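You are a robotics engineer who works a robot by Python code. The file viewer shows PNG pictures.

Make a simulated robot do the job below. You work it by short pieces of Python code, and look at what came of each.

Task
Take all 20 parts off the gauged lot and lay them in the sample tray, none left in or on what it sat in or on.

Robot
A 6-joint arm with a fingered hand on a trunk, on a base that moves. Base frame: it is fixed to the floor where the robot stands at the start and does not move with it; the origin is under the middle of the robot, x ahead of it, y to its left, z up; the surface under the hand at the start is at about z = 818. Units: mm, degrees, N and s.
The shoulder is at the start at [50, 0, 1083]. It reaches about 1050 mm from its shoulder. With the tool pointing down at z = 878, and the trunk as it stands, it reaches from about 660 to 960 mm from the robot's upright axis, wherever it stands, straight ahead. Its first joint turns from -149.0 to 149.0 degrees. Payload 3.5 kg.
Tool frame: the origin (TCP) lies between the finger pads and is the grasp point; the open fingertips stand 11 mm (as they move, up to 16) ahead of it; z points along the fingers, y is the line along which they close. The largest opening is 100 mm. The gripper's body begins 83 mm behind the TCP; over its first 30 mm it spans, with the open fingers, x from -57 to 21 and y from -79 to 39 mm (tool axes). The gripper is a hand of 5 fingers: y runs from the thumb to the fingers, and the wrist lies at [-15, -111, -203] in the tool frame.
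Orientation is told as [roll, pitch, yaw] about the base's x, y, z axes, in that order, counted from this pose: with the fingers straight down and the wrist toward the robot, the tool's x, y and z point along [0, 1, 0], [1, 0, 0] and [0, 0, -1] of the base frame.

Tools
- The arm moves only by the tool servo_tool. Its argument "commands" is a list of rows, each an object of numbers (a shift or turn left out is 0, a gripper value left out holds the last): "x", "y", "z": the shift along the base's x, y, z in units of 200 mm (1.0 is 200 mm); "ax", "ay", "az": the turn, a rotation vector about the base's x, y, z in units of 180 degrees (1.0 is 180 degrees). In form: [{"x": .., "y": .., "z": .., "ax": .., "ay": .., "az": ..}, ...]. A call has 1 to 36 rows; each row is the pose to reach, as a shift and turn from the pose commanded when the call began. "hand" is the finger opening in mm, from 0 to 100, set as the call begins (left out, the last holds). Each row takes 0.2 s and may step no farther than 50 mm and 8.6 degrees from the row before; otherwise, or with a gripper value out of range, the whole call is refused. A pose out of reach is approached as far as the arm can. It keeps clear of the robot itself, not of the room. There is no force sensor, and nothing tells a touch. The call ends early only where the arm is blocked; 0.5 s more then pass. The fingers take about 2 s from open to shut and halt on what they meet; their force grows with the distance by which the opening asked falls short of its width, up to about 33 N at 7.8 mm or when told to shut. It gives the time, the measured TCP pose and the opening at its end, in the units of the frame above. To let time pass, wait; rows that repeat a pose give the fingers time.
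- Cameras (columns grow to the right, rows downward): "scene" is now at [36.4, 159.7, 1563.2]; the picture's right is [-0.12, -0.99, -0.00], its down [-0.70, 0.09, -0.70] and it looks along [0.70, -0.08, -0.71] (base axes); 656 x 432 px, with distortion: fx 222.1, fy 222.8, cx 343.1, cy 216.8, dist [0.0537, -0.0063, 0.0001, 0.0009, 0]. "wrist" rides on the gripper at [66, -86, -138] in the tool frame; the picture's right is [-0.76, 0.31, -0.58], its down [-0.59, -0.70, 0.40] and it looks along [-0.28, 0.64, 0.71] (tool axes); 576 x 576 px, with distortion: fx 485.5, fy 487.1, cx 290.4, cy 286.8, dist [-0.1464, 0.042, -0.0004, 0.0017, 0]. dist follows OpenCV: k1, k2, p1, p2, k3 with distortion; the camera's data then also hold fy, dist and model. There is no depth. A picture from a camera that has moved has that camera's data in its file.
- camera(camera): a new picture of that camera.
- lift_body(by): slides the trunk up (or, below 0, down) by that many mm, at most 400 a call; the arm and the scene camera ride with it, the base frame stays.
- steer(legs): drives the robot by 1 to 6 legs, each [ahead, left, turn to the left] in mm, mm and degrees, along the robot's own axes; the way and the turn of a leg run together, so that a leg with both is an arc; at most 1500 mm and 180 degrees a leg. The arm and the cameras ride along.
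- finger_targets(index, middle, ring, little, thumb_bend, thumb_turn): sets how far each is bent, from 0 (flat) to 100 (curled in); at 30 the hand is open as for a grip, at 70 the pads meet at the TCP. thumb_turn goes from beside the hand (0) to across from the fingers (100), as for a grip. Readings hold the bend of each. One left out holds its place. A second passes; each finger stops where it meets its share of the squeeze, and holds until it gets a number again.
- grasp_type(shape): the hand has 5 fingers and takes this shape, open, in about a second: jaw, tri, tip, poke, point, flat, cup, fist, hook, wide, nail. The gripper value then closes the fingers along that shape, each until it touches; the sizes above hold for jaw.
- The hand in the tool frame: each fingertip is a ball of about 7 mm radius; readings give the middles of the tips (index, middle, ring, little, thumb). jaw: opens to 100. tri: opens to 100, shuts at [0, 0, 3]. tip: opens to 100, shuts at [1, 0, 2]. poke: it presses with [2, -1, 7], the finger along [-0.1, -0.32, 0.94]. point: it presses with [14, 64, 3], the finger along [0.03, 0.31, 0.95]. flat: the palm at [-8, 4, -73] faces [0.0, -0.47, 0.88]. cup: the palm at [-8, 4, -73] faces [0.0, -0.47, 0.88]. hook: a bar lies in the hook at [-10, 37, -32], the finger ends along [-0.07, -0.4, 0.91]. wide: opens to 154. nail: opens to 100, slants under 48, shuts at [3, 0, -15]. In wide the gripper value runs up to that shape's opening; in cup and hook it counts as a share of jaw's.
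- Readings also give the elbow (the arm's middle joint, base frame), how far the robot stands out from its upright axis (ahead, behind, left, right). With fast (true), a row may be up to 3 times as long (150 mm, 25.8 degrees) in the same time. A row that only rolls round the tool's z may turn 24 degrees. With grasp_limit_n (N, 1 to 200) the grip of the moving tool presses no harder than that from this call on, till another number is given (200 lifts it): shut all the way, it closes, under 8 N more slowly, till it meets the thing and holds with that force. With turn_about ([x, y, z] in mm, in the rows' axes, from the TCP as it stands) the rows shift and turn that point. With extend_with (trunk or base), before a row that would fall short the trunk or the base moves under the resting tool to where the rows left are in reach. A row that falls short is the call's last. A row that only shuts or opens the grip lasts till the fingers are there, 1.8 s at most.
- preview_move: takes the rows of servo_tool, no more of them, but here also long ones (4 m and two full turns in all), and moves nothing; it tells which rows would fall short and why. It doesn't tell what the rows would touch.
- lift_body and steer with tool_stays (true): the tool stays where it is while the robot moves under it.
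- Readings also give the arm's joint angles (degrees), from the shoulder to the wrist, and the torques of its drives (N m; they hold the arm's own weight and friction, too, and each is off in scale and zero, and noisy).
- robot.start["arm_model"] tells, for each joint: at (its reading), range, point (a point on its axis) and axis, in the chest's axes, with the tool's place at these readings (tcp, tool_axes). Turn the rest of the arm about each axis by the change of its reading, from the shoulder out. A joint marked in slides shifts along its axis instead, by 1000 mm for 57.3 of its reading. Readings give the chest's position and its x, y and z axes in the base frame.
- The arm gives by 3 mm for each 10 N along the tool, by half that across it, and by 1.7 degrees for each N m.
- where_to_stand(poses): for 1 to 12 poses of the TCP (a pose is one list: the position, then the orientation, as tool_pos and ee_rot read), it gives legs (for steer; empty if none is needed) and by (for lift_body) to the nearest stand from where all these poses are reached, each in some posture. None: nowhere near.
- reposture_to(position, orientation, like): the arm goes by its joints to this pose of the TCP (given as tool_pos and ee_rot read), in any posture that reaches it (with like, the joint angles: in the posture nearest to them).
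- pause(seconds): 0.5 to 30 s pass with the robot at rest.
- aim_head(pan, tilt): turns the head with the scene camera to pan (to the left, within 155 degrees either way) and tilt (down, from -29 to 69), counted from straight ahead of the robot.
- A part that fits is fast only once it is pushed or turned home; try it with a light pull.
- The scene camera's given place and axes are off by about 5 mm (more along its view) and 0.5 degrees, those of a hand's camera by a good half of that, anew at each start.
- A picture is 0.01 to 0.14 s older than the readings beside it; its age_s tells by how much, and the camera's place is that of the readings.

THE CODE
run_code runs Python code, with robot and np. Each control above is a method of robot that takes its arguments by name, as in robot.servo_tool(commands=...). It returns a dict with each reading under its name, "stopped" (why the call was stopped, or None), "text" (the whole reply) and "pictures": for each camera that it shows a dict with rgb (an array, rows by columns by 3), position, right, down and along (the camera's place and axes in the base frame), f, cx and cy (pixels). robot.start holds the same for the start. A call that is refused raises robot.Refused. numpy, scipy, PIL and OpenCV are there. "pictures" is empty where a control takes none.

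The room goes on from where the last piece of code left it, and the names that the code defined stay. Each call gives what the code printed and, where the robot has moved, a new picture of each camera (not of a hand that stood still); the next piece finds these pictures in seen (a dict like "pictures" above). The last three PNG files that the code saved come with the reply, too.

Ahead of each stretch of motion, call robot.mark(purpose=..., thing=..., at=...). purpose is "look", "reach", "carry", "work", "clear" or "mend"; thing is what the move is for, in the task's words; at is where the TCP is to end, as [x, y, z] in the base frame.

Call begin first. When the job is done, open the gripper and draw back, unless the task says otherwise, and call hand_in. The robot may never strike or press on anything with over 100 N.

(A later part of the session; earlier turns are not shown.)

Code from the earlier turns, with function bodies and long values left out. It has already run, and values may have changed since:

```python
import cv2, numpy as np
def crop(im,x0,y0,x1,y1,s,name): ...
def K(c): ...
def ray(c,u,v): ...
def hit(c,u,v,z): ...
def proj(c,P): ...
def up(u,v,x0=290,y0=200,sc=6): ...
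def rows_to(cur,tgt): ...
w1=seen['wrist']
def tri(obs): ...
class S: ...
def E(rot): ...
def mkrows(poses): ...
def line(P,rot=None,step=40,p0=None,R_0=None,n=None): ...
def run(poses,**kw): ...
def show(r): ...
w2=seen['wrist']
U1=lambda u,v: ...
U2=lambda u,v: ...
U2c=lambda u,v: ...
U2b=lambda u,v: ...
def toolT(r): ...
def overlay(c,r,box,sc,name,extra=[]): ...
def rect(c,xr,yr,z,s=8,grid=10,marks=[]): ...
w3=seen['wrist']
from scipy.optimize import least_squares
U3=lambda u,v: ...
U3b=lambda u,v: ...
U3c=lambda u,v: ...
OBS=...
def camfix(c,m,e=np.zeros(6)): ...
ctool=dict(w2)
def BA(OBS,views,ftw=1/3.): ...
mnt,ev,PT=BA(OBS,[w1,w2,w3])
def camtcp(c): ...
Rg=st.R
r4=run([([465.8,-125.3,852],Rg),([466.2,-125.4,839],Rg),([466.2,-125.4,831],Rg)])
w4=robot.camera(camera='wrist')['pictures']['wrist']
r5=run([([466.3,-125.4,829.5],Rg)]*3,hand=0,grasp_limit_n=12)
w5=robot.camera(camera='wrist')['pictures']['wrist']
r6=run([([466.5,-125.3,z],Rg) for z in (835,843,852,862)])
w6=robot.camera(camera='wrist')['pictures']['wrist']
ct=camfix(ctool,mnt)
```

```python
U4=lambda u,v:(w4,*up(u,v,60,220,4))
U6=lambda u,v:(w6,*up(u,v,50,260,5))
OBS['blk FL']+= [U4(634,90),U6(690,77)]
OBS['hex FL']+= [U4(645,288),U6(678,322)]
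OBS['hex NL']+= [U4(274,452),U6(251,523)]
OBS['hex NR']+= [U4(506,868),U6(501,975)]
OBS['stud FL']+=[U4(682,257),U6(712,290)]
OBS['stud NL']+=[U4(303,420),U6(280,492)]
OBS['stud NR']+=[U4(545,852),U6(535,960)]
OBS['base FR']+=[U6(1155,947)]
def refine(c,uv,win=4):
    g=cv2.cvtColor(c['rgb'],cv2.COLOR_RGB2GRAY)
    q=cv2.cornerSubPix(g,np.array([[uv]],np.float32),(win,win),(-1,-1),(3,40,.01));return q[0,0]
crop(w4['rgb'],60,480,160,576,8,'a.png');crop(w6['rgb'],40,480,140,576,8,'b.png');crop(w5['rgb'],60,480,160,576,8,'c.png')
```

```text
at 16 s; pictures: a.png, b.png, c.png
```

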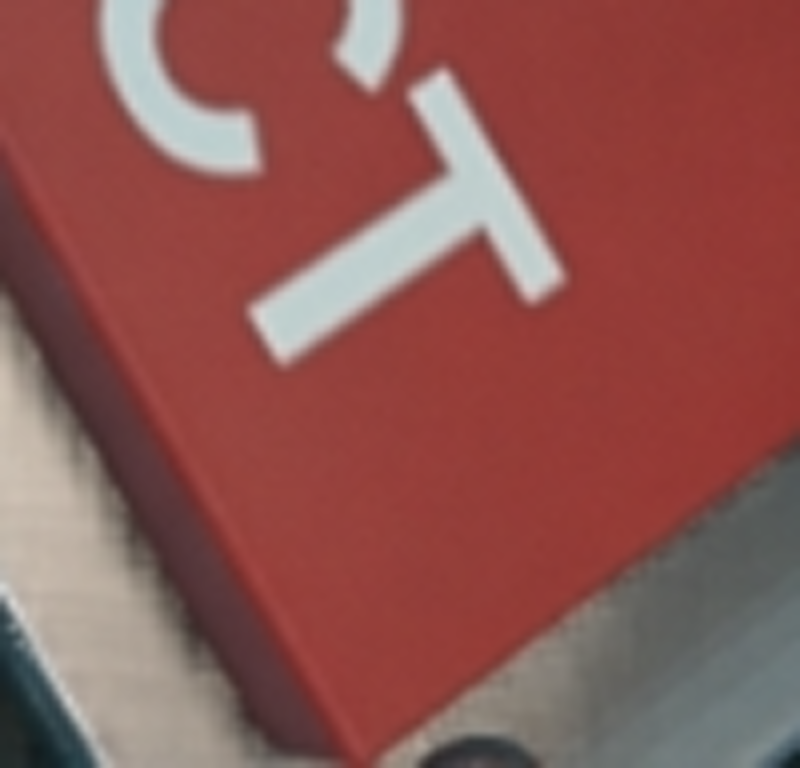

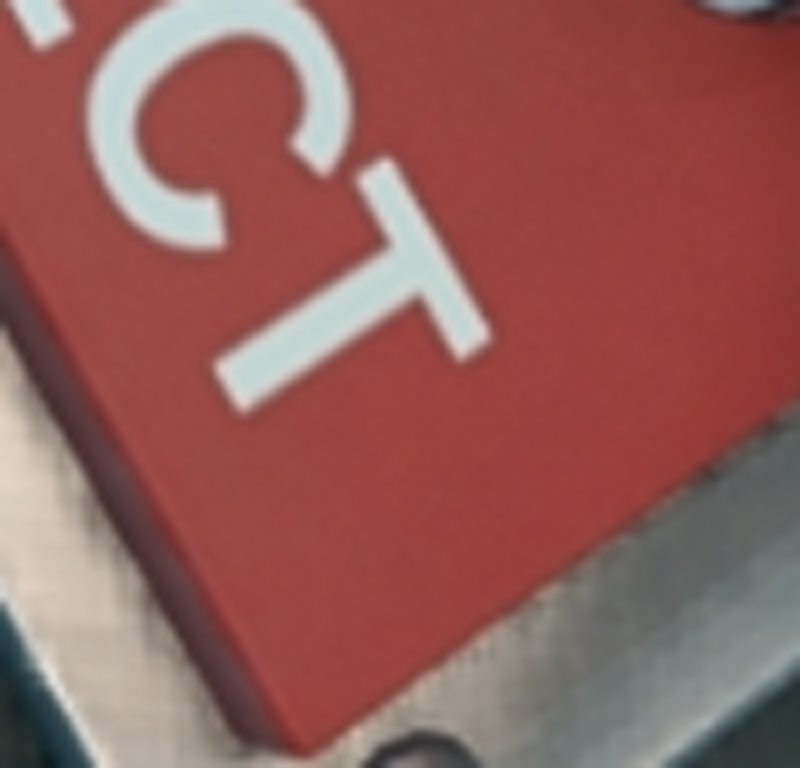

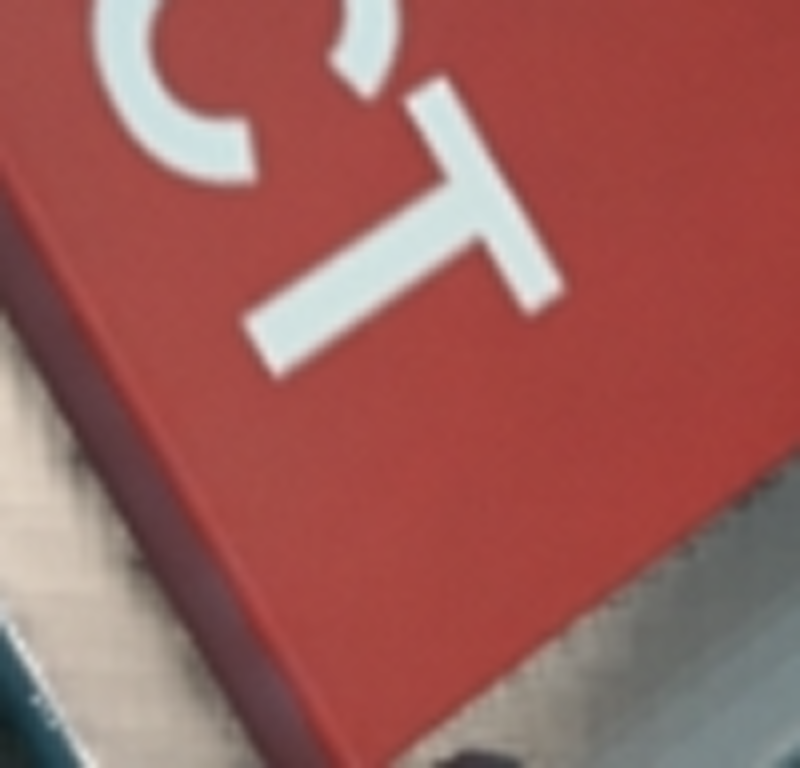

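```python
U4c=lambda u,v:(w4,*up(u,v,60,480,8));U6c=lambda u,v:(w6,*up(u,v,40,480,8));U5c=lambda u,v:(w5,*up(u,v,60,480,8))
OBS['T']+=[U4c(283,370),U6c(243,415),U5c(277,383)]
OBS['T2']+=[U4c(569,281),U6c(494,338),U5c(567,292)]
OBS['blk NR']+=[U6c(308,760)]
def track(ca,cb,uv,guess=None,h=9,sr=8,sc=6):
    A=cv2.resize(ca['rgb'],None,fx=sc,fy=sc,interpolation=cv2.INTER_CUBIC);B=cv2.resize(cb['rgb'],None,fx=sc,fy=sc,interpolation=cv2.INTER_CUBIC)
    u,v=[int(round((q+.5)*sc)) for q in uv];T=A[v-h*sc:v+h*sc,u-h*sc:u+h*sc]
    W=B[v-(h+sr)*sc:v+(h+sr)*sc,u-(h+sr)*sc:u+(h+sr)*sc]
    m=cv2.matchTemplate(W,T,cv2.TM_CCOEFF_NORMED);_,mx,_,l=cv2.minMaxLoc(m)
    return (cb,uv[0]+l[0]/sc-sr,uv[1]+l[1]/sc-sr)
for k in('blk FL','hex FL','hex NL','hex NR'):
    o=[q for q in OBS[k] if q[0] is w4][0];OBS[k].append(track(w4,w5,o[1:]))
mnt,ev,PT=BA(OBS,[w1,w2,w3,w4,w5,w6])
for c,e in zip([w1,w2,w3,w4,w5,w6],ev): print((camtcp(c)[0]+e[:3]).round(1))
```

```text
mount [ 2.21  0.29 -0.12  0.16 -0.21 -0.04] [0.87 0.97 1.94 0.21 0.21 0.21] cost 16.25118052659183
[[ 0.1  -0.28  0.02  0.03  0.05  0.09]
 [-0.14  0.25 -0.17 -0.03 -0.06 -0.06]
 [ 0.36 -0.14  0.18  0.02  0.   -0.03]
 [ 0.08  0.17  0.46 -0.02  0.05  0.02]
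 [-0.22  0.08 -0.07 -0.01  0.01  0.01]
 [-0.16 -0.08 -0.38  0.01 -0.04  0.  ]]
blk FR [ 488.7 -147.3  817.3] [1.7 0.8 2.2]
blk FL [488.2 -66.7 817.8] [1.6 0.8 2.1]
blk NR [ 389.7 -147.4  817.1] [1.4 0.8 2.1]
base FR [ 494.4 -159.9  804.8] [1.7 0.8 2.2]
base NR [ 383.8 -160.   805.9] [1.4 0.9 2.2]
blk NRb [ 389.3 -147.2  806.8] [1.4 0.8 2.1]
T [ 393.7 -133.8  818.9] [1.4 0.8 2.5]
T2 [ 404.6 -137.3  817.6] [1.4 0.8 2.1]
stud FR [ 467.2 -125.3  836.9] [1.6 0.7 2.2]
stud NR [ 427.1 -125.3  837.6] [1.4 0.7 2.1]
stud FL [466.6 -88.5 837.9] [1.5 0.7 2. ]
stud NL [427.5 -88.4 836.8] [1.4 0.7 2.1]
hex FR [ 467.2 -125.7  830. ] [1.6 0.7 2.1]
hex NR [ 426.9 -125.6  831. ] [1.4 0.7 2.1]
hex FL [466.6 -88.6 830.9] [1.5 0.7 2. ]
hex NL [426.8 -88.7 831.2] [1.4 0.7 2.1]
ghex F2 [466.6 -44.7 841.1] [1.5 0.8 2.1]
ghex N2 [426.9 -44.8 840.6] [1.3 0.8 2. ]
ghex F3 [466.2  -8.1 841.8] [1.5 0.9 2. ]
ghex N3 [426.4  -8.1 841.6] [1.4 0.8 2. ]
gstud F2 [466.9 -44.5 847.2] [1.5 0.8 2. ]
gstud F3 [466.8  -7.7 846.8] [1.5 0.9 2.1]
tray NR [ 537.7 -152.2  807.4] [1.9 0.9 2.3]
tray FR [ 741.7 -151.8  808.4] [3.8 1.3 3. ]
[array([-1. , -1.7]), array([-0.5, -3.4]), array([-1. ,  1.4]), array([3.3, 1.6]), array([0.8, 1.1])]
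[ 237.  -319.8 1025.3]
[ 401.9 -113.3  950.4]
[ 461.9 -124.7  866.4]
[ 465.9 -125.3  832.7]
[ 466.8 -125.3  831. ]
[ 467.3 -124.1  863.3]
at 16 s; pictures: none, as the robot has not moved
```

```python
robot.mark(purpose="mend",thing="far right part on the gauged lot",at=[467,-126,828])
r7=run([([466.7,-126.2,z],Rg) for z in (858,850,840,831,826.5)],hand=24);show(r7);print(r7['fingertips'],r7['joint torques'])
w7=robot.camera(camera='wrist')['pictures']['wrist'];print(np.round(camtcp(w7),2).tolist())
crop(w7['rgb'],190,290,360,480,6,'a.png')
def pnp(c,obs):
    def f(e):
        cc=camfix(c,mnt,e);return np.concatenate([(proj(cc,P)[0]-uv)/.4 for P,uv in obs]+[e/np.array([1,1,1,.08,.08,.08])])
    e=least_squares(f,np.zeros(6),loss='soft_l1').x;return camtcp(c)[0]+e[:3],e
def loc_red(c,ref=w4,keys=('blk FL','hex FL','hex NL','hex NR','T','T2')):
    obs=[]
    for k in keys:
        o=[q for q in OBS[k] if q[0] is ref][0];obs.append((PT[k],track(ref,c,o[1:],sr=12)[1:]))
    return pnp(c,obs)
print(loc_red(w7))
```

```text
t 17.5 pos [468.8, -125.7, 829.3] rot [-0.1, -0.1, 30.1] gap 23.2 err [2.1 0.5 2.8]
[[0.1, 18.8, 4.1], [-9.4, -11.8, -33.6], [-22.7, -16.1, -41.1], [-32.9, -16.0, -48.7], [-0.6, -19.7, 2.9]] [-2.19, 10.42, 0.45, -0.17, 0.39, 0.11, 0.1]
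[[468.37, -125.56, 830.37], [-0.04, -0.02, 30.08]]
(array([ 467.17376557, -125.70446101,  829.85959389]), array([-1.19753603, -0.14182081, -0.51028384, -0.00684168,  0.00358299,
        0.02609936]))
at 18 s; pictures: scene, wrist, a.png
```

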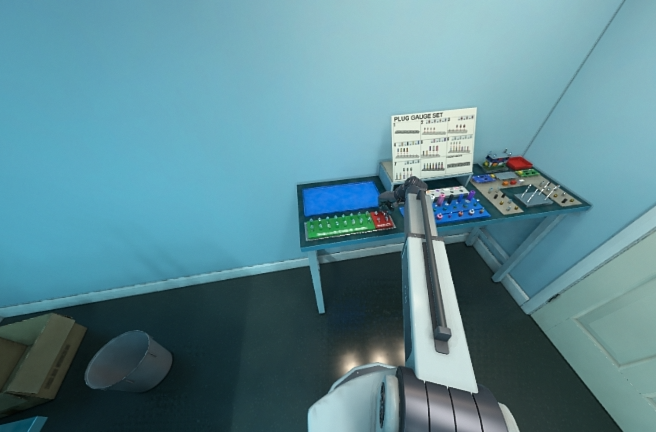

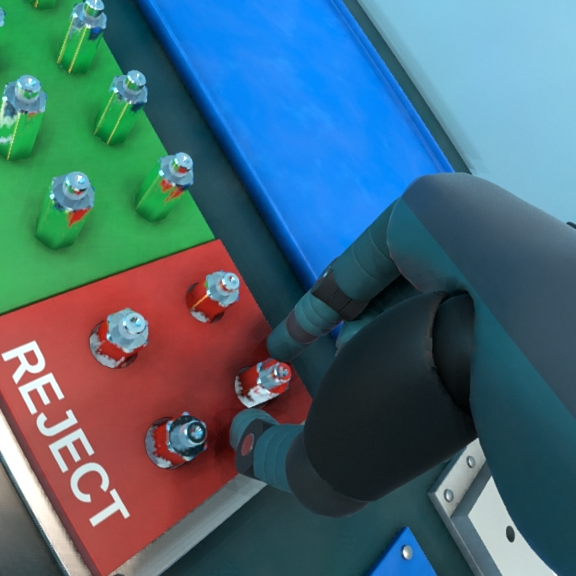

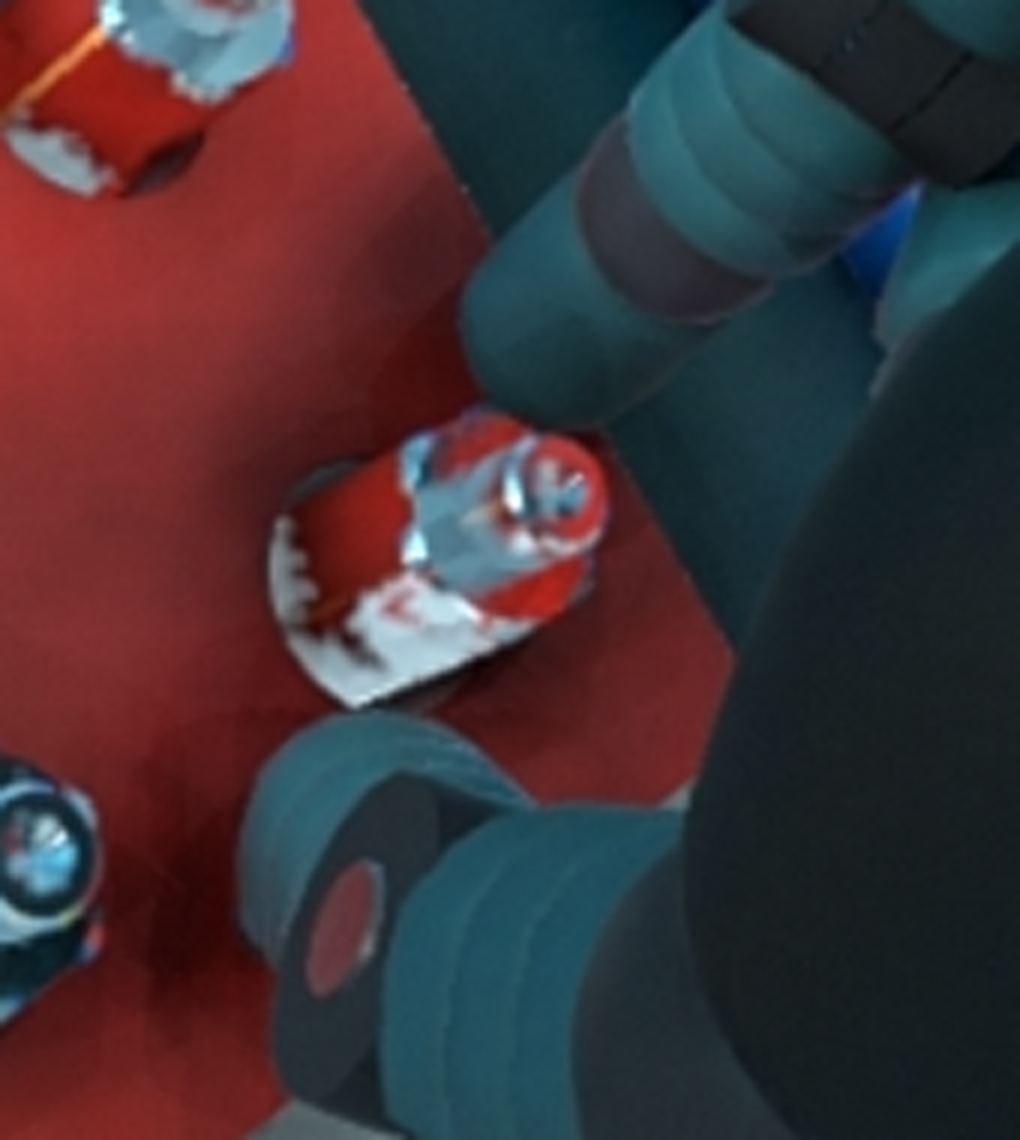

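```python
r8=run([([466.7,-126.2,828.3],Rg)]*5,hand=0,grasp_limit_n=25);show(r8);print(r8['fingertips'],r8['bend'],r8['joint torques'])
w8=robot.camera(camera='wrist')['pictures']['wrist'];print(loc_red(w8)[0])
crop(w8['rgb'],190,290,360,480,6,'a.png')
```

```text
t 19.0 pos [468.8, -125.7, 829.6] rot [0.0, -0.1, 30.1] gap 13.1 err [2.1 0.5 1.3]
[[1.2, 15.6, 3.3], [-9.3, -10.8, -32.5], [-22.7, -16.1, -41.1], [-32.9, -16.0, -48.7], [1.1, -11.5, 3.0]] [63.0, 91.0, 93.0, 96.0, 66.0, 100.0] [-1.67, 13.06, 0.18, -0.25, 0.62, 0.36, 0.06]
[ 467.67762792 -125.69141569  830.20012037]
at 19 s; pictures: scene, wrist, a.png
```

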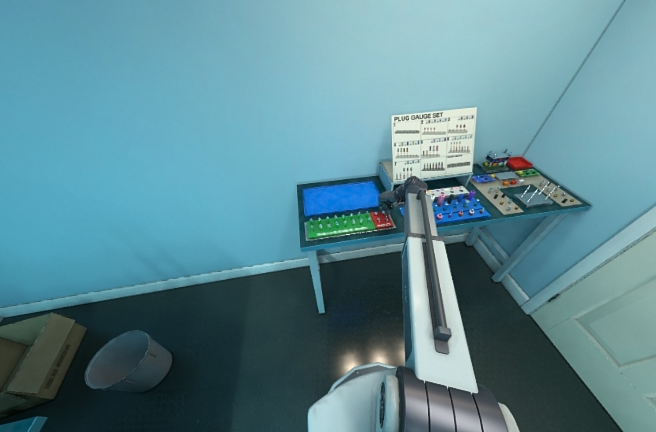

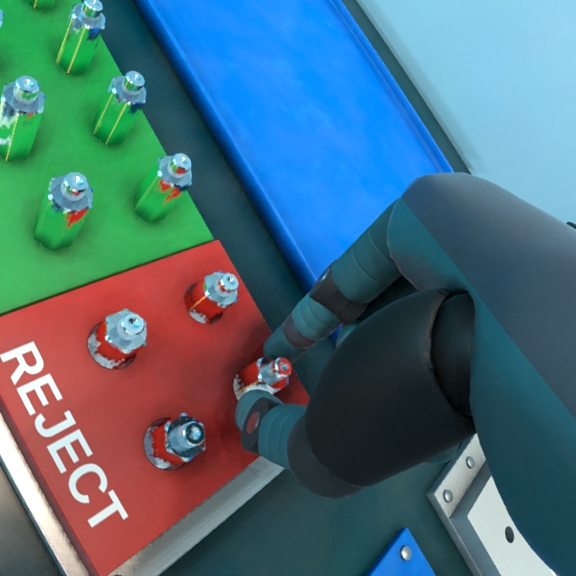

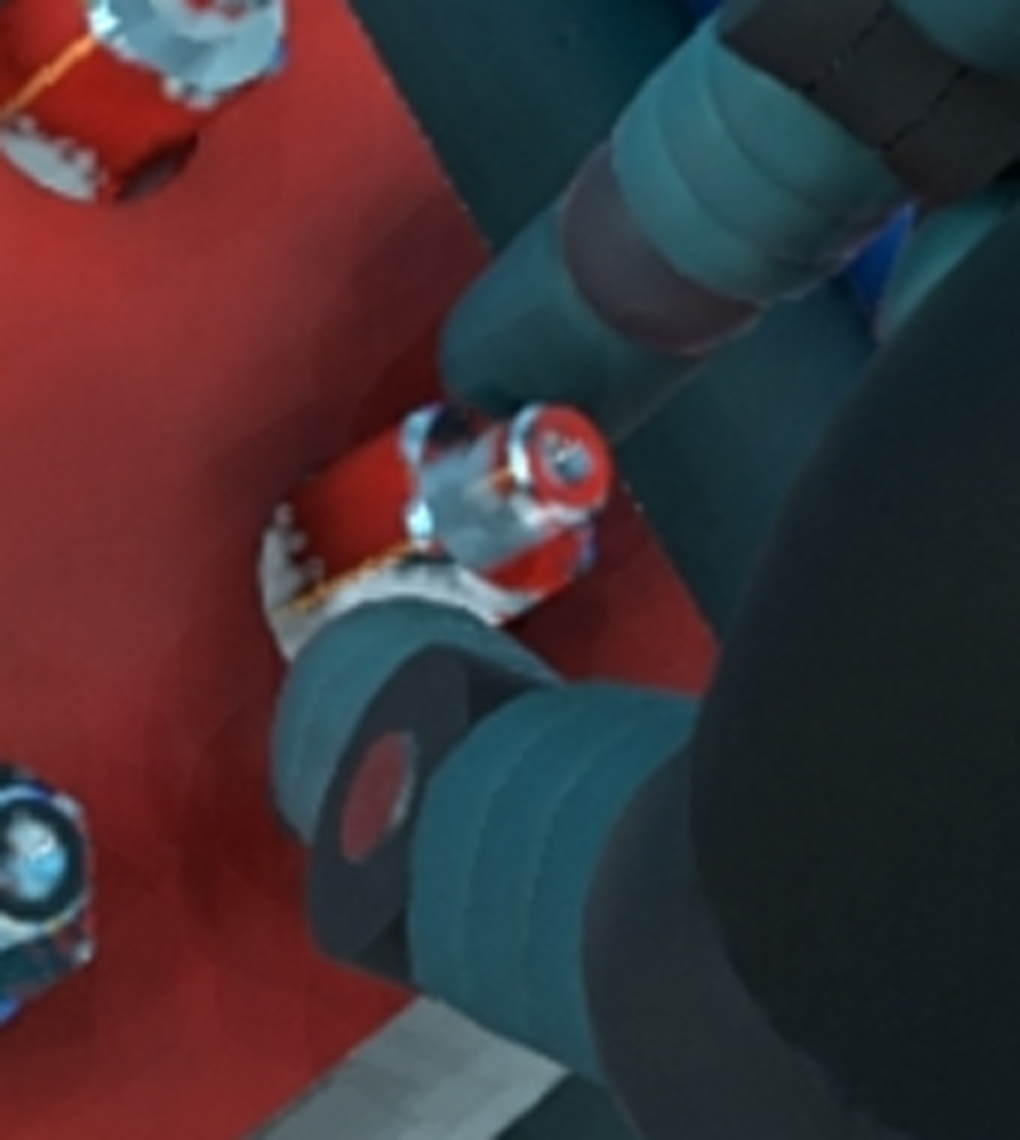

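```python
ct=camfix(ctool,mnt)
def intool(u,v,z):
    d=ray(ct,u,v);o=ct['position'];return o+d*(z-o[2])/d[2]
for z in(-1,-2,-3):
    print(z,intool(*up(500,515,190,290,6),z).round(1),intool(*up(503,500,190,290,6),z+.3).round(1),intool(*up(385,590,190,290,6),z+13.3).round(1))
robot.mark(purpose="carry",thing="part from the gauged lot to the sample tray",at=[467,-126,835])
r9=run([([466.0,-126.8,830.5],Rg),([465.8,-127.0,833.5],Rg)]);show(r9);print(r9['fingertips'],r9['bend'],r9['joint torques'])
w9=robot.camera(camera='wrist')['pictures']['wrist'];print(loc_red(w9)[0])
crop(w9['rgb'],190,290,360,480,6,'a.png')
```

```text
-1 [ 1.   0.5 -1. ] [ 1.1  1.7 -0.7] [ 0.4 -0.5 12.3]
-2 [ 1.5 -0.1 -2. ] [ 1.5  1.  -1.7] [ 0.8 -1.1 11.3]
-3 [ 1.9 -0.8 -3. ] [ 2.   0.4 -2.7] [ 1.2 -1.7 10.3]
t 19.9 pos [467.8, -126.8, 834.9] rot [-0.1, -0.1, 30.1] gap 5.7 err [2.  0.2 1.4]
[[1.0, 10.9, 2.8], [-8.0, -15.2, -38.6], [-23.1, -17.8, -46.6], [-31.0, -18.2, -56.5], [-0.8, -10.0, 1.7]] [67.0, 95.0, 97.0, 100.0, 68.0, 100.0] [-1.85, 13.29, 0.03, -0.32, 0.84, 0.35, 0.2]
[ 466.59197172 -127.05804499  835.21256229]
at 20 s; pictures: scene, wrist, a.png
```

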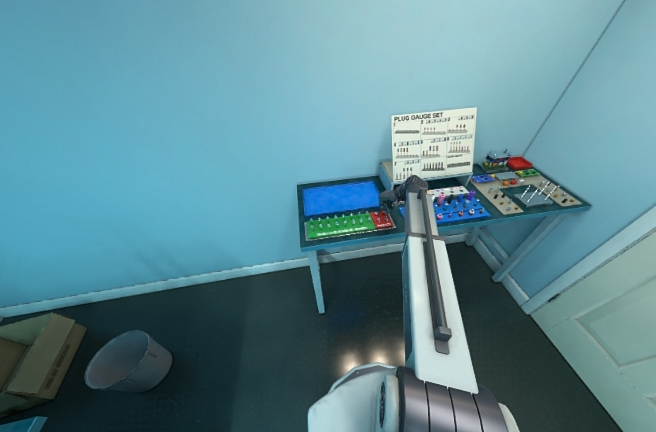

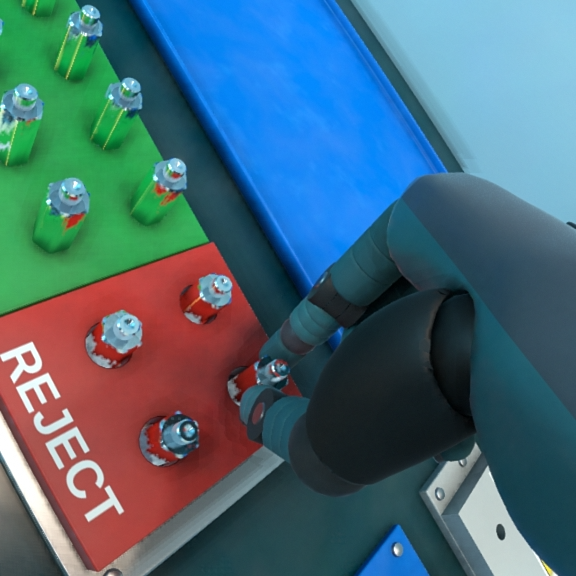

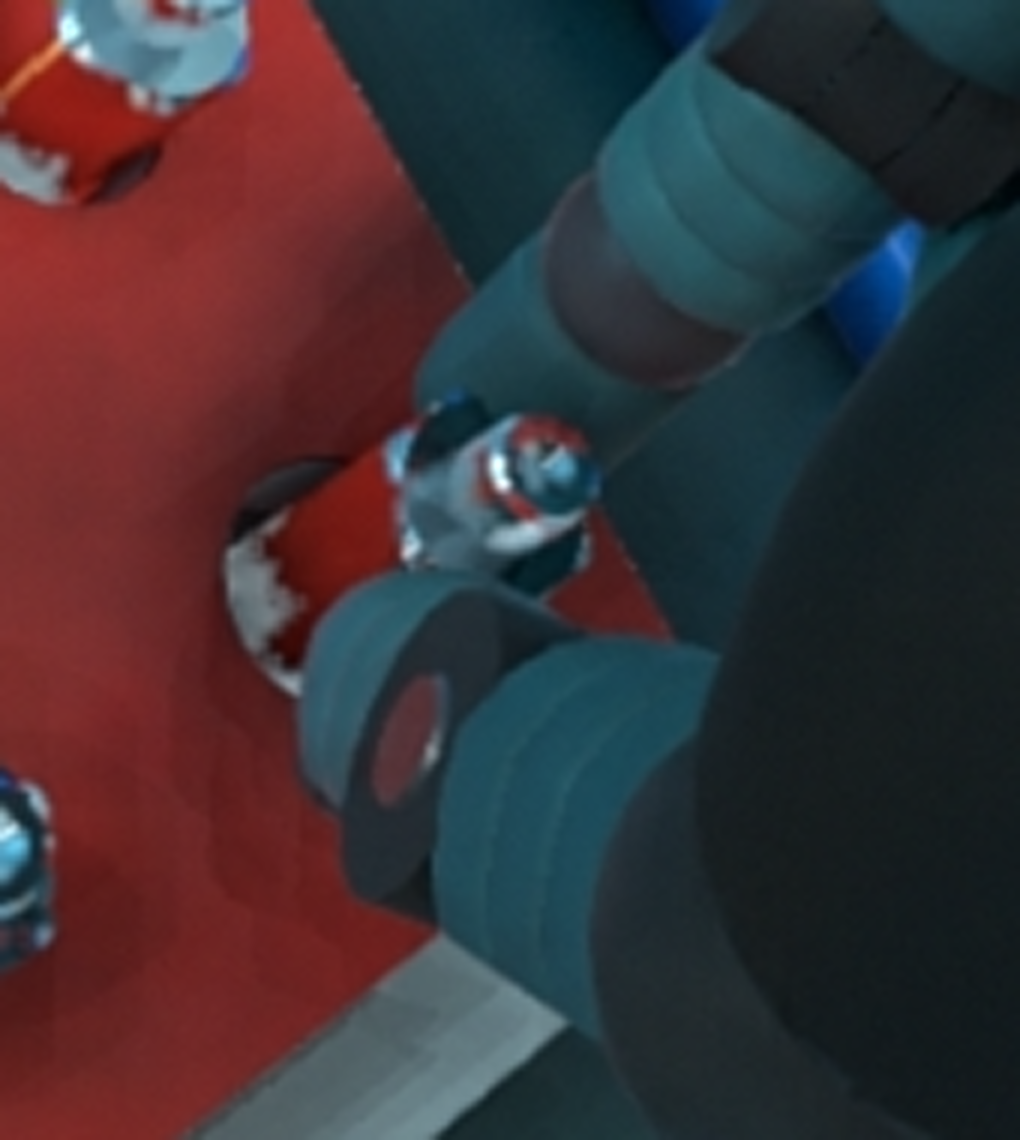

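```python
r10=run([([465.8,-127.0,835.5],Rg),([465.8,-127.0,837.5],Rg)],grasp_limit_n=12);show(r10);print(r10['fingertips'],r10['bend'],r10['joint torques'])
w10=robot.camera(camera='wrist')['pictures']['wrist'];print(np.round(camtcp(w10),2).tolist())
crop(w10['rgb'],190,290,360,480,6,'a.png')
```

```text
t 20.8 pos [470.0, -126.8, 839.5] rot [-0.1, -0.1, 30.1] gap 6.4 err [4.2 0.2 2. ]
[[0.7, 12.5, 4.0], [-8.4, -16.0, -48.9], [-22.7, -19.1, -55.2], [-31.8, -16.9, -63.2], [0.4, -10.2, 3.1]] [66.0, 100.0, 100.0, 100.0, 68.0, 100.0] [-1.76, 13.74, 0.19, -0.41, 0.72, 0.48, 0.12]
[[467.18, -125.67, 840.07], [0.03, -0.0, 30.11]]
at 21 s; pictures: scene, wrist, a.png
```

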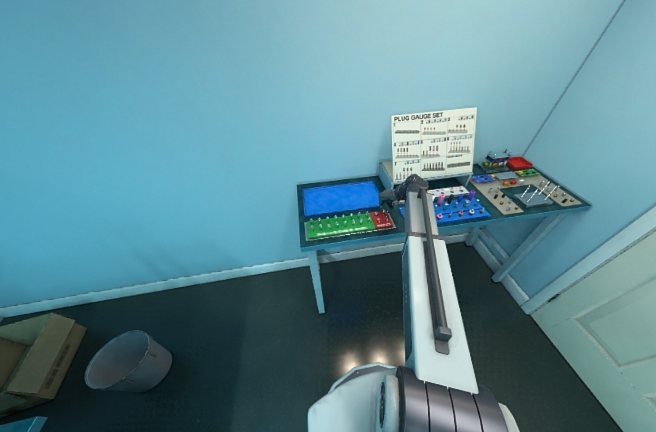

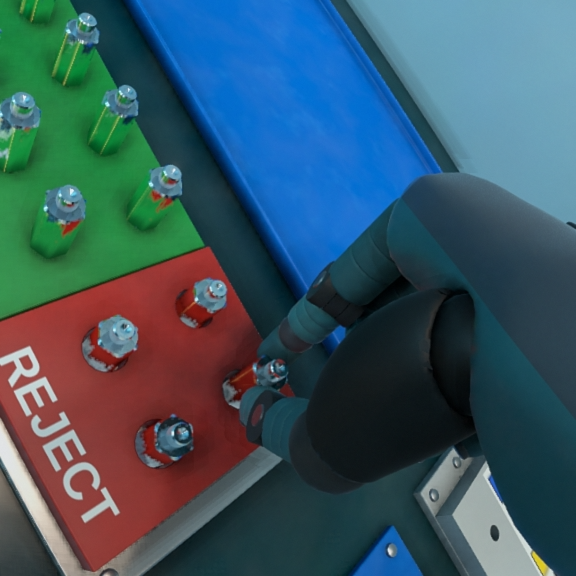

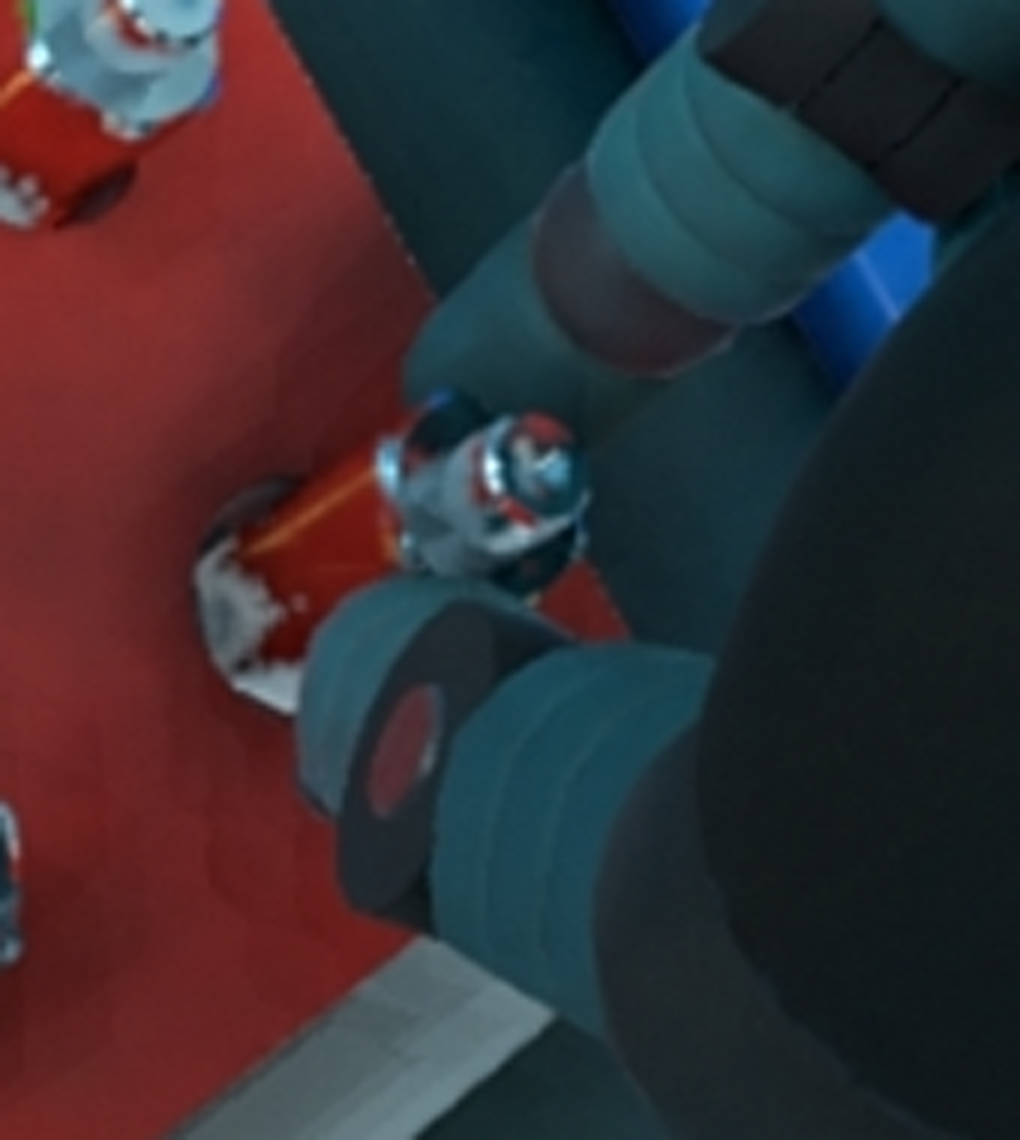

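```python
robot.mark(purpose="carry",thing="part from the gauged lot to the sample tray",at=[572,-72,845])
r11=run([(q,Rg) for q in ([466,-127,846],[472,-124,858],[497,-111,863],[532,-93,861],[561,-78,853],[571,-72,845])]);show(r11);print(r11['fingertips'],r11['bend'],r11['joint torques'])
w11=robot.camera(camera='wrist')['pictures']['wrist'];print(np.round(camtcp(w11),2).tolist())
crop(w11['rgb'],190,290,360,480,6,'a.png')
```

```text
t 22.5 pos [573.6, -69.6, 845.0] rot [0.0, -0.1, 30.1] gap 8.7 err [2.6 2.4 0. ]
[[0.7, 12.5, 4.0], [-8.4, -16.0, -48.9], [-22.7, -19.1, -55.2], [-31.8, -16.9, -63.2], [0.4, -10.2, 3.1]] [66.0, 100.0, 100.0, 100.0, 68.0, 100.0] [-1.57, 15.37, 0.3, 0.02, 0.8, 0.53, 0.1]
[[572.37, -70.77, 847.22], [-0.0, 0.06, 29.98]]
at 22 s; pictures: scene, wrist, a.png
```

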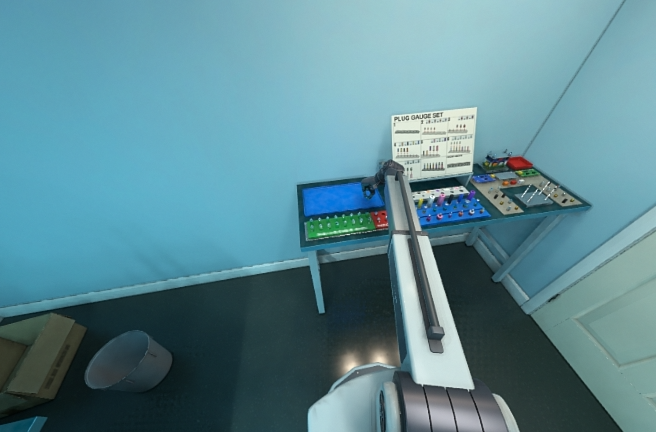

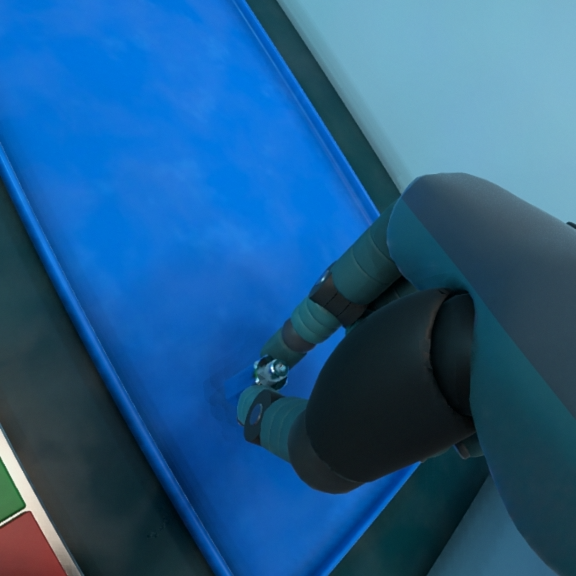

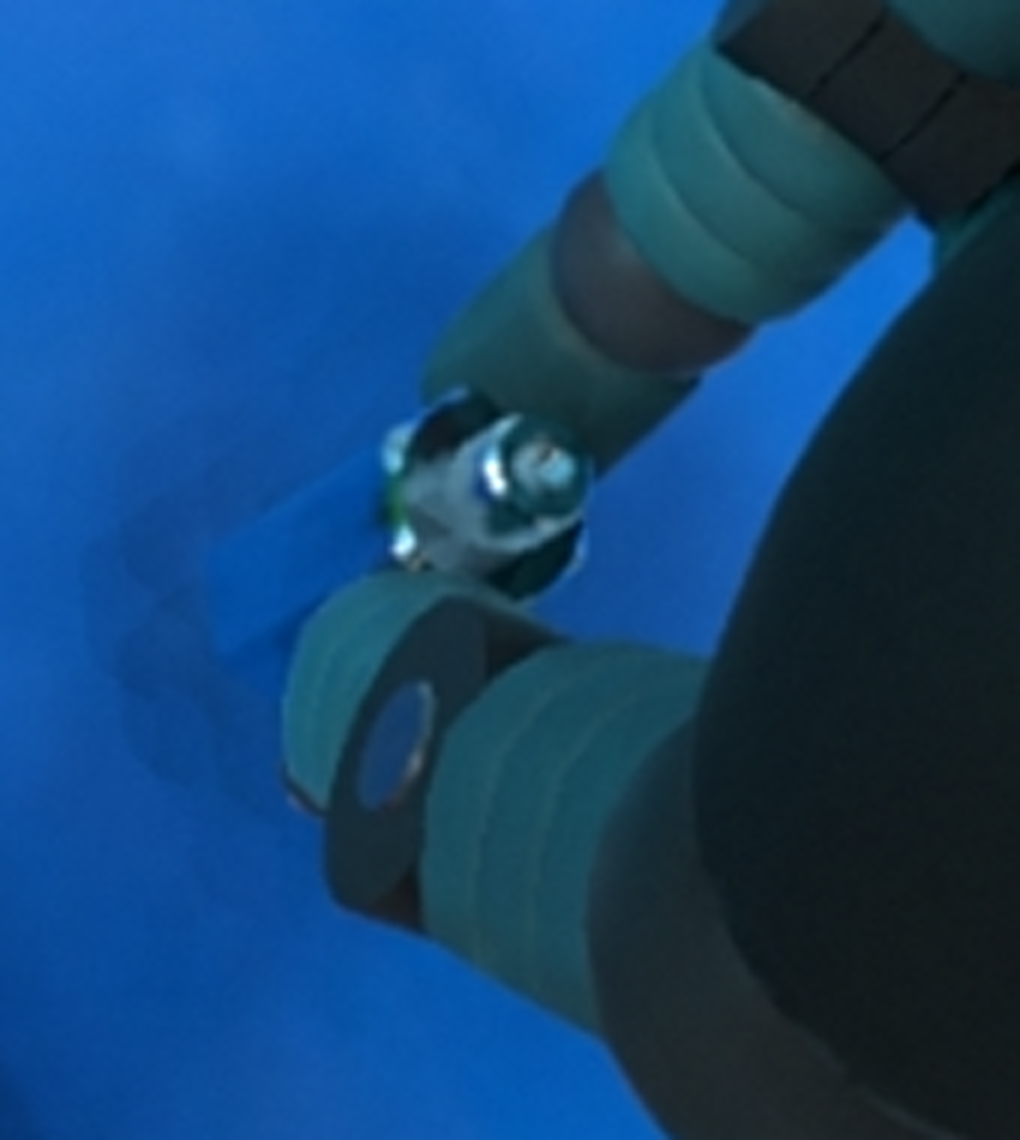

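```python
for a,b in (((388,452),(213,550)),((403,547),(222,658))):
    A=intool(*up(*a,190,290,6),-2.0)
    best=min(((np.linalg.norm(intool(*up(*b,190,290,6),z)[:2]-A[:2]),z) for z in np.arange(10,40,.25)));print(A.round(1),best)
def sweep(ca,cb,xr,yr,zs):
    out=[]
    for z in zs:
        I=[]
        for c in (ca,cb):
            g=rect(c,xr,yr,z,s=2,grid=0).astype(np.float32);g=g[...,1]+g[...,0]
            g=cv2.GaussianBlur(g,(0,0),2)-cv2.GaussianBlur(g,(0,0),12);I.append(g[15:-15,15:-15])
        out.append((round(float(np.corrcoef(I[0].ravel(),I[1].ravel())[0,1]),3),z))
    return sorted(out)[::-1][:3]
c11=camfix(w11,mnt)
for c,e in zip([w2,w3,w6],ev[[1,2,5]]): print(sweep(c11,camfix(c,mnt,e),(580,690),(-10,100),np.arange(795,815,.5)))
print(sweep(camfix(w2,mnt,ev[1]),camfix(w4,mnt,ev[3]),(560,640),(-40,80),np.arange(795,815,.5)))
```

```text
[ 9.6 -1.  -2. ] (np.float64(0.27161406759156853), np.float64(19.5))
[ 6.4 -5.6 -2. ] (np.float64(1.3386443825225987), np.float64(20.75))
[(0.732, np.float64(802.0)), (0.732, np.float64(801.5)), (0.732, np.float64(801.0))]
[(0.971, np.float64(798.0)), (0.971, np.float64(797.5)), (0.968, np.float64(798.5))]
[(0.967, np.float64(796.5)), (0.965, np.float64(797.0)), (0.965, np.float64(796.0))]
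[(0.969, np.float64(803.0)), (0.965, np.float64(803.5)), (0.962, np.float64(802.5))]
at 22 s; pictures: none, as the robot has not moved
```

```python
r12=run([([571,-72,z],Rg) for z in (835,827,823)]);show(r12);print(r12['fingertips'],r12['joint torques'])
w12=robot.camera(camera='wrist')['pictures']['wrist'];print(np.round(camtcp(w12),2).tolist())
crop(w12['rgb'],190,290,360,480,6,'a.png')
```

```text
t 23.4 pos [574.9, -69.9, 827.6] rot [-0.1, -0.1, 29.9] gap 6.0 err [3.9 2.1 4.6]
[[1.9, 11.3, 2.8], [-8.4, -16.0, -48.9], [-22.7, -19.1, -55.2], [-31.8, -16.9, -63.2], [0.4, -10.2, 3.1]] [-2.28, 10.59, 0.0, -1.47, -0.01, -0.02, 0.1]
[[574.03, -70.27, 828.34], [-0.13, -0.13, 30.05]]
at 23 s; pictures: scene, wrist, a.png
```

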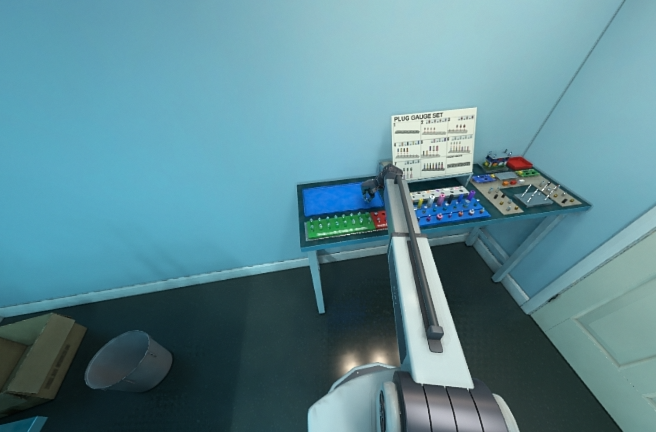

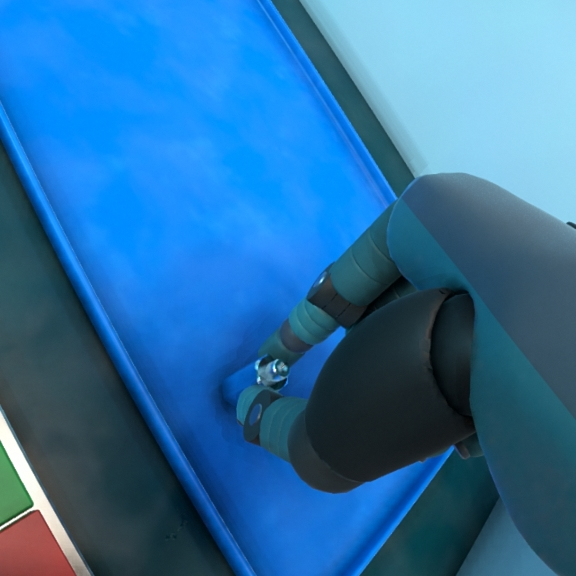

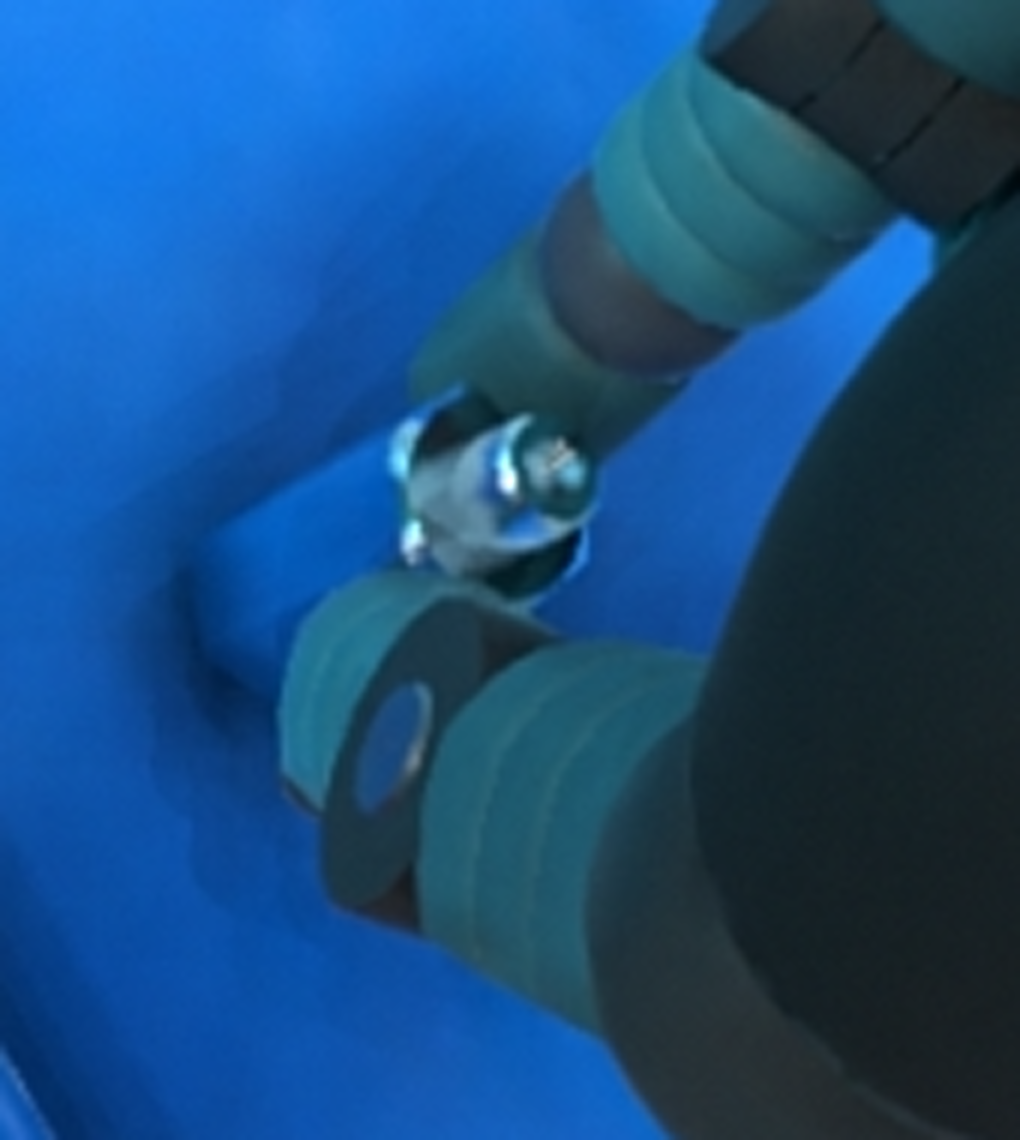

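```python
robot.mark(purpose="clear",thing="part in the sample tray",at=[572,-71,856])
r13=run([([571,-72,825.5],Rg)]*2,hand=24);show(r13);print(r13['fingertips'],r13['bend'],r13['joint torques'])
w13=robot.camera(camera='wrist')['pictures']['wrist']
crop(w13['rgb'],190,290,360,480,6,'a.png')
```

```text
t 24.4 pos [574.0, -71.2, 828.1] rot [-0.1, 0.0, 29.9] gap 18.1 err [3.  0.8 2.6]
[[1.2, 17.8, 4.4], [-7.6, -15.8, -45.7], [-23.7, -20.2, -54.3], [-32.7, -16.3, -61.1], [0.5, -16.9, 3.6]] [59.0, 100.0, 100.0, 100.0, 63.0, 100.0] [-1.86, 15.07, 0.28, -0.84, 0.72, 0.51, 0.16]
at 24 s; pictures: scene, wrist, a.png
```

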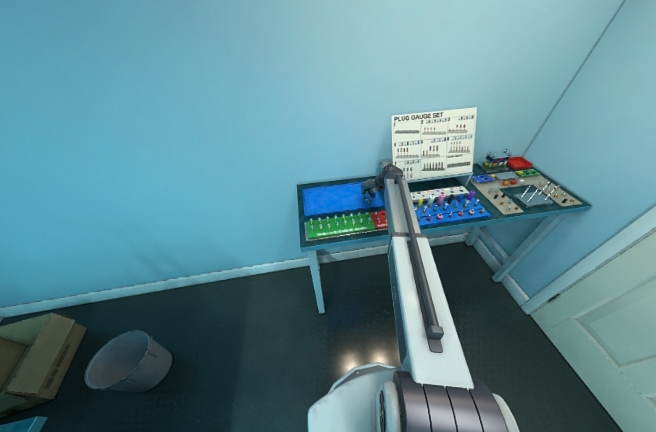

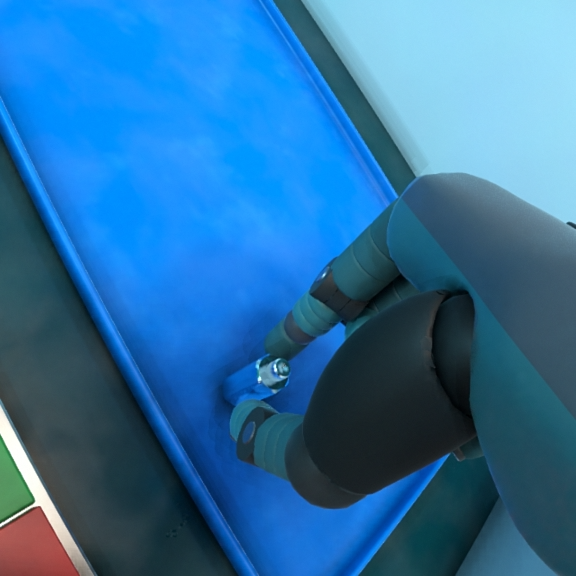

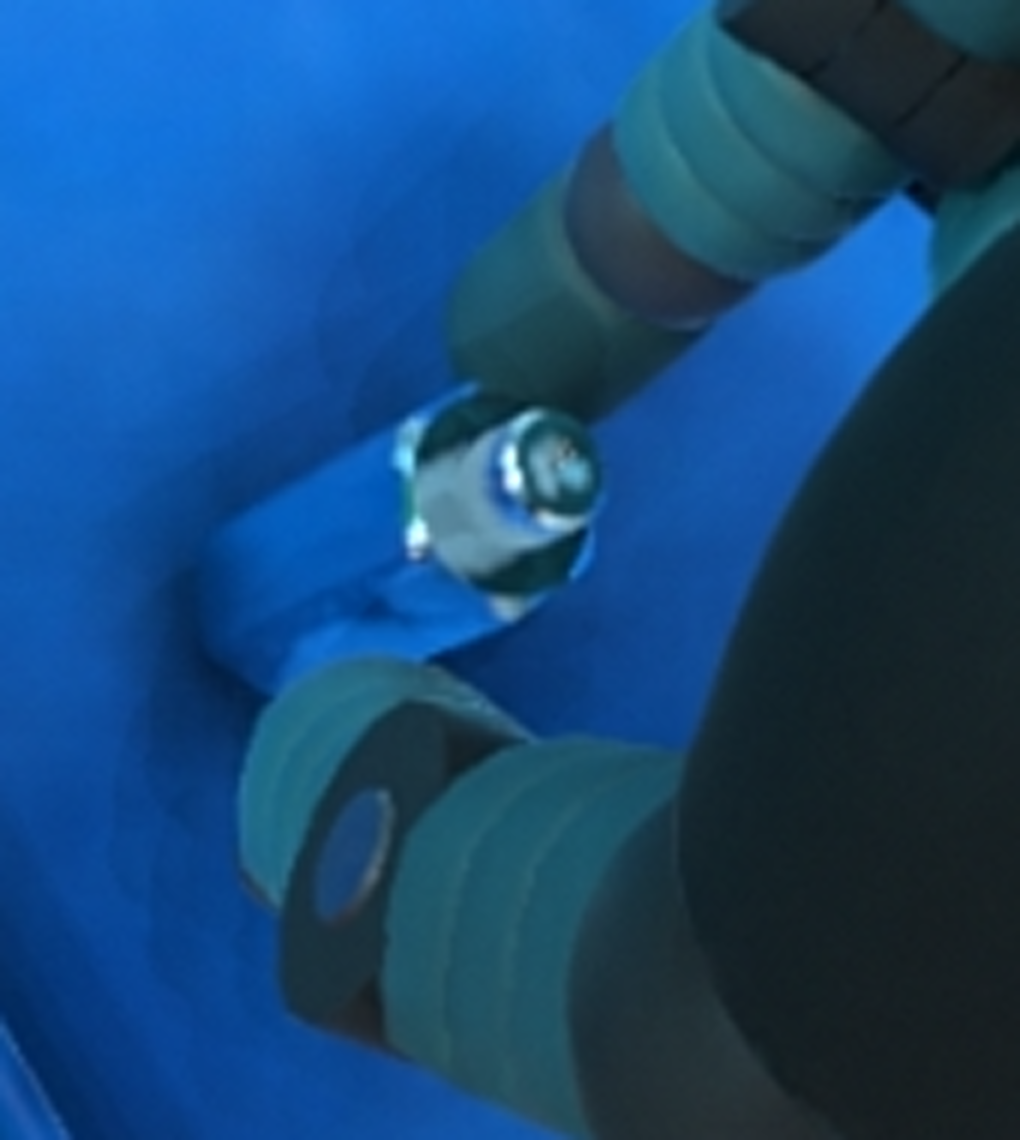

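```python
def shot(name='a.png'):
    w=robot.camera(camera='wrist')['pictures']['wrist'];crop(w['rgb'],190,290,360,480,5,name);return w
def info(r): show(r);print('  tips',r['fingertips'][0],r['fingertips'][4],r['bend'],'tq',r['joint torques'][1])
robot.mark(purpose="reach",thing="second part on the gauged lot",at=[466.6,-88.6,830])
r=run([(q,Rg) for q in ([571,-72,833],[570,-72,848],[553,-75,859],[518,-81,863],[484,-87,861],[467.5,-89,852],[466.4,-89.2,839],[466.4,-89.2,828.5])],hand=27);info(r)
w14=shot();print(np.round(camtcp(w14),2).tolist())
```

```text
t 26.5 pos [469.2, -88.9, 829.7] rot [-0.1, 0.0, 29.9] gap 25.5 err [2.8 0.3 1.2]
  tips [0.5, 20.0, 3.7] [-0.2, -21.0, 3.2] [57.0, 92.0, 94.0, 96.0, 59.0, 100.0] tq 12.12
[[466.08, -88.7, 830.93], [-0.05, 0.09, 30.04]]
at 27 s; pictures: scene, wrist, a.png
```

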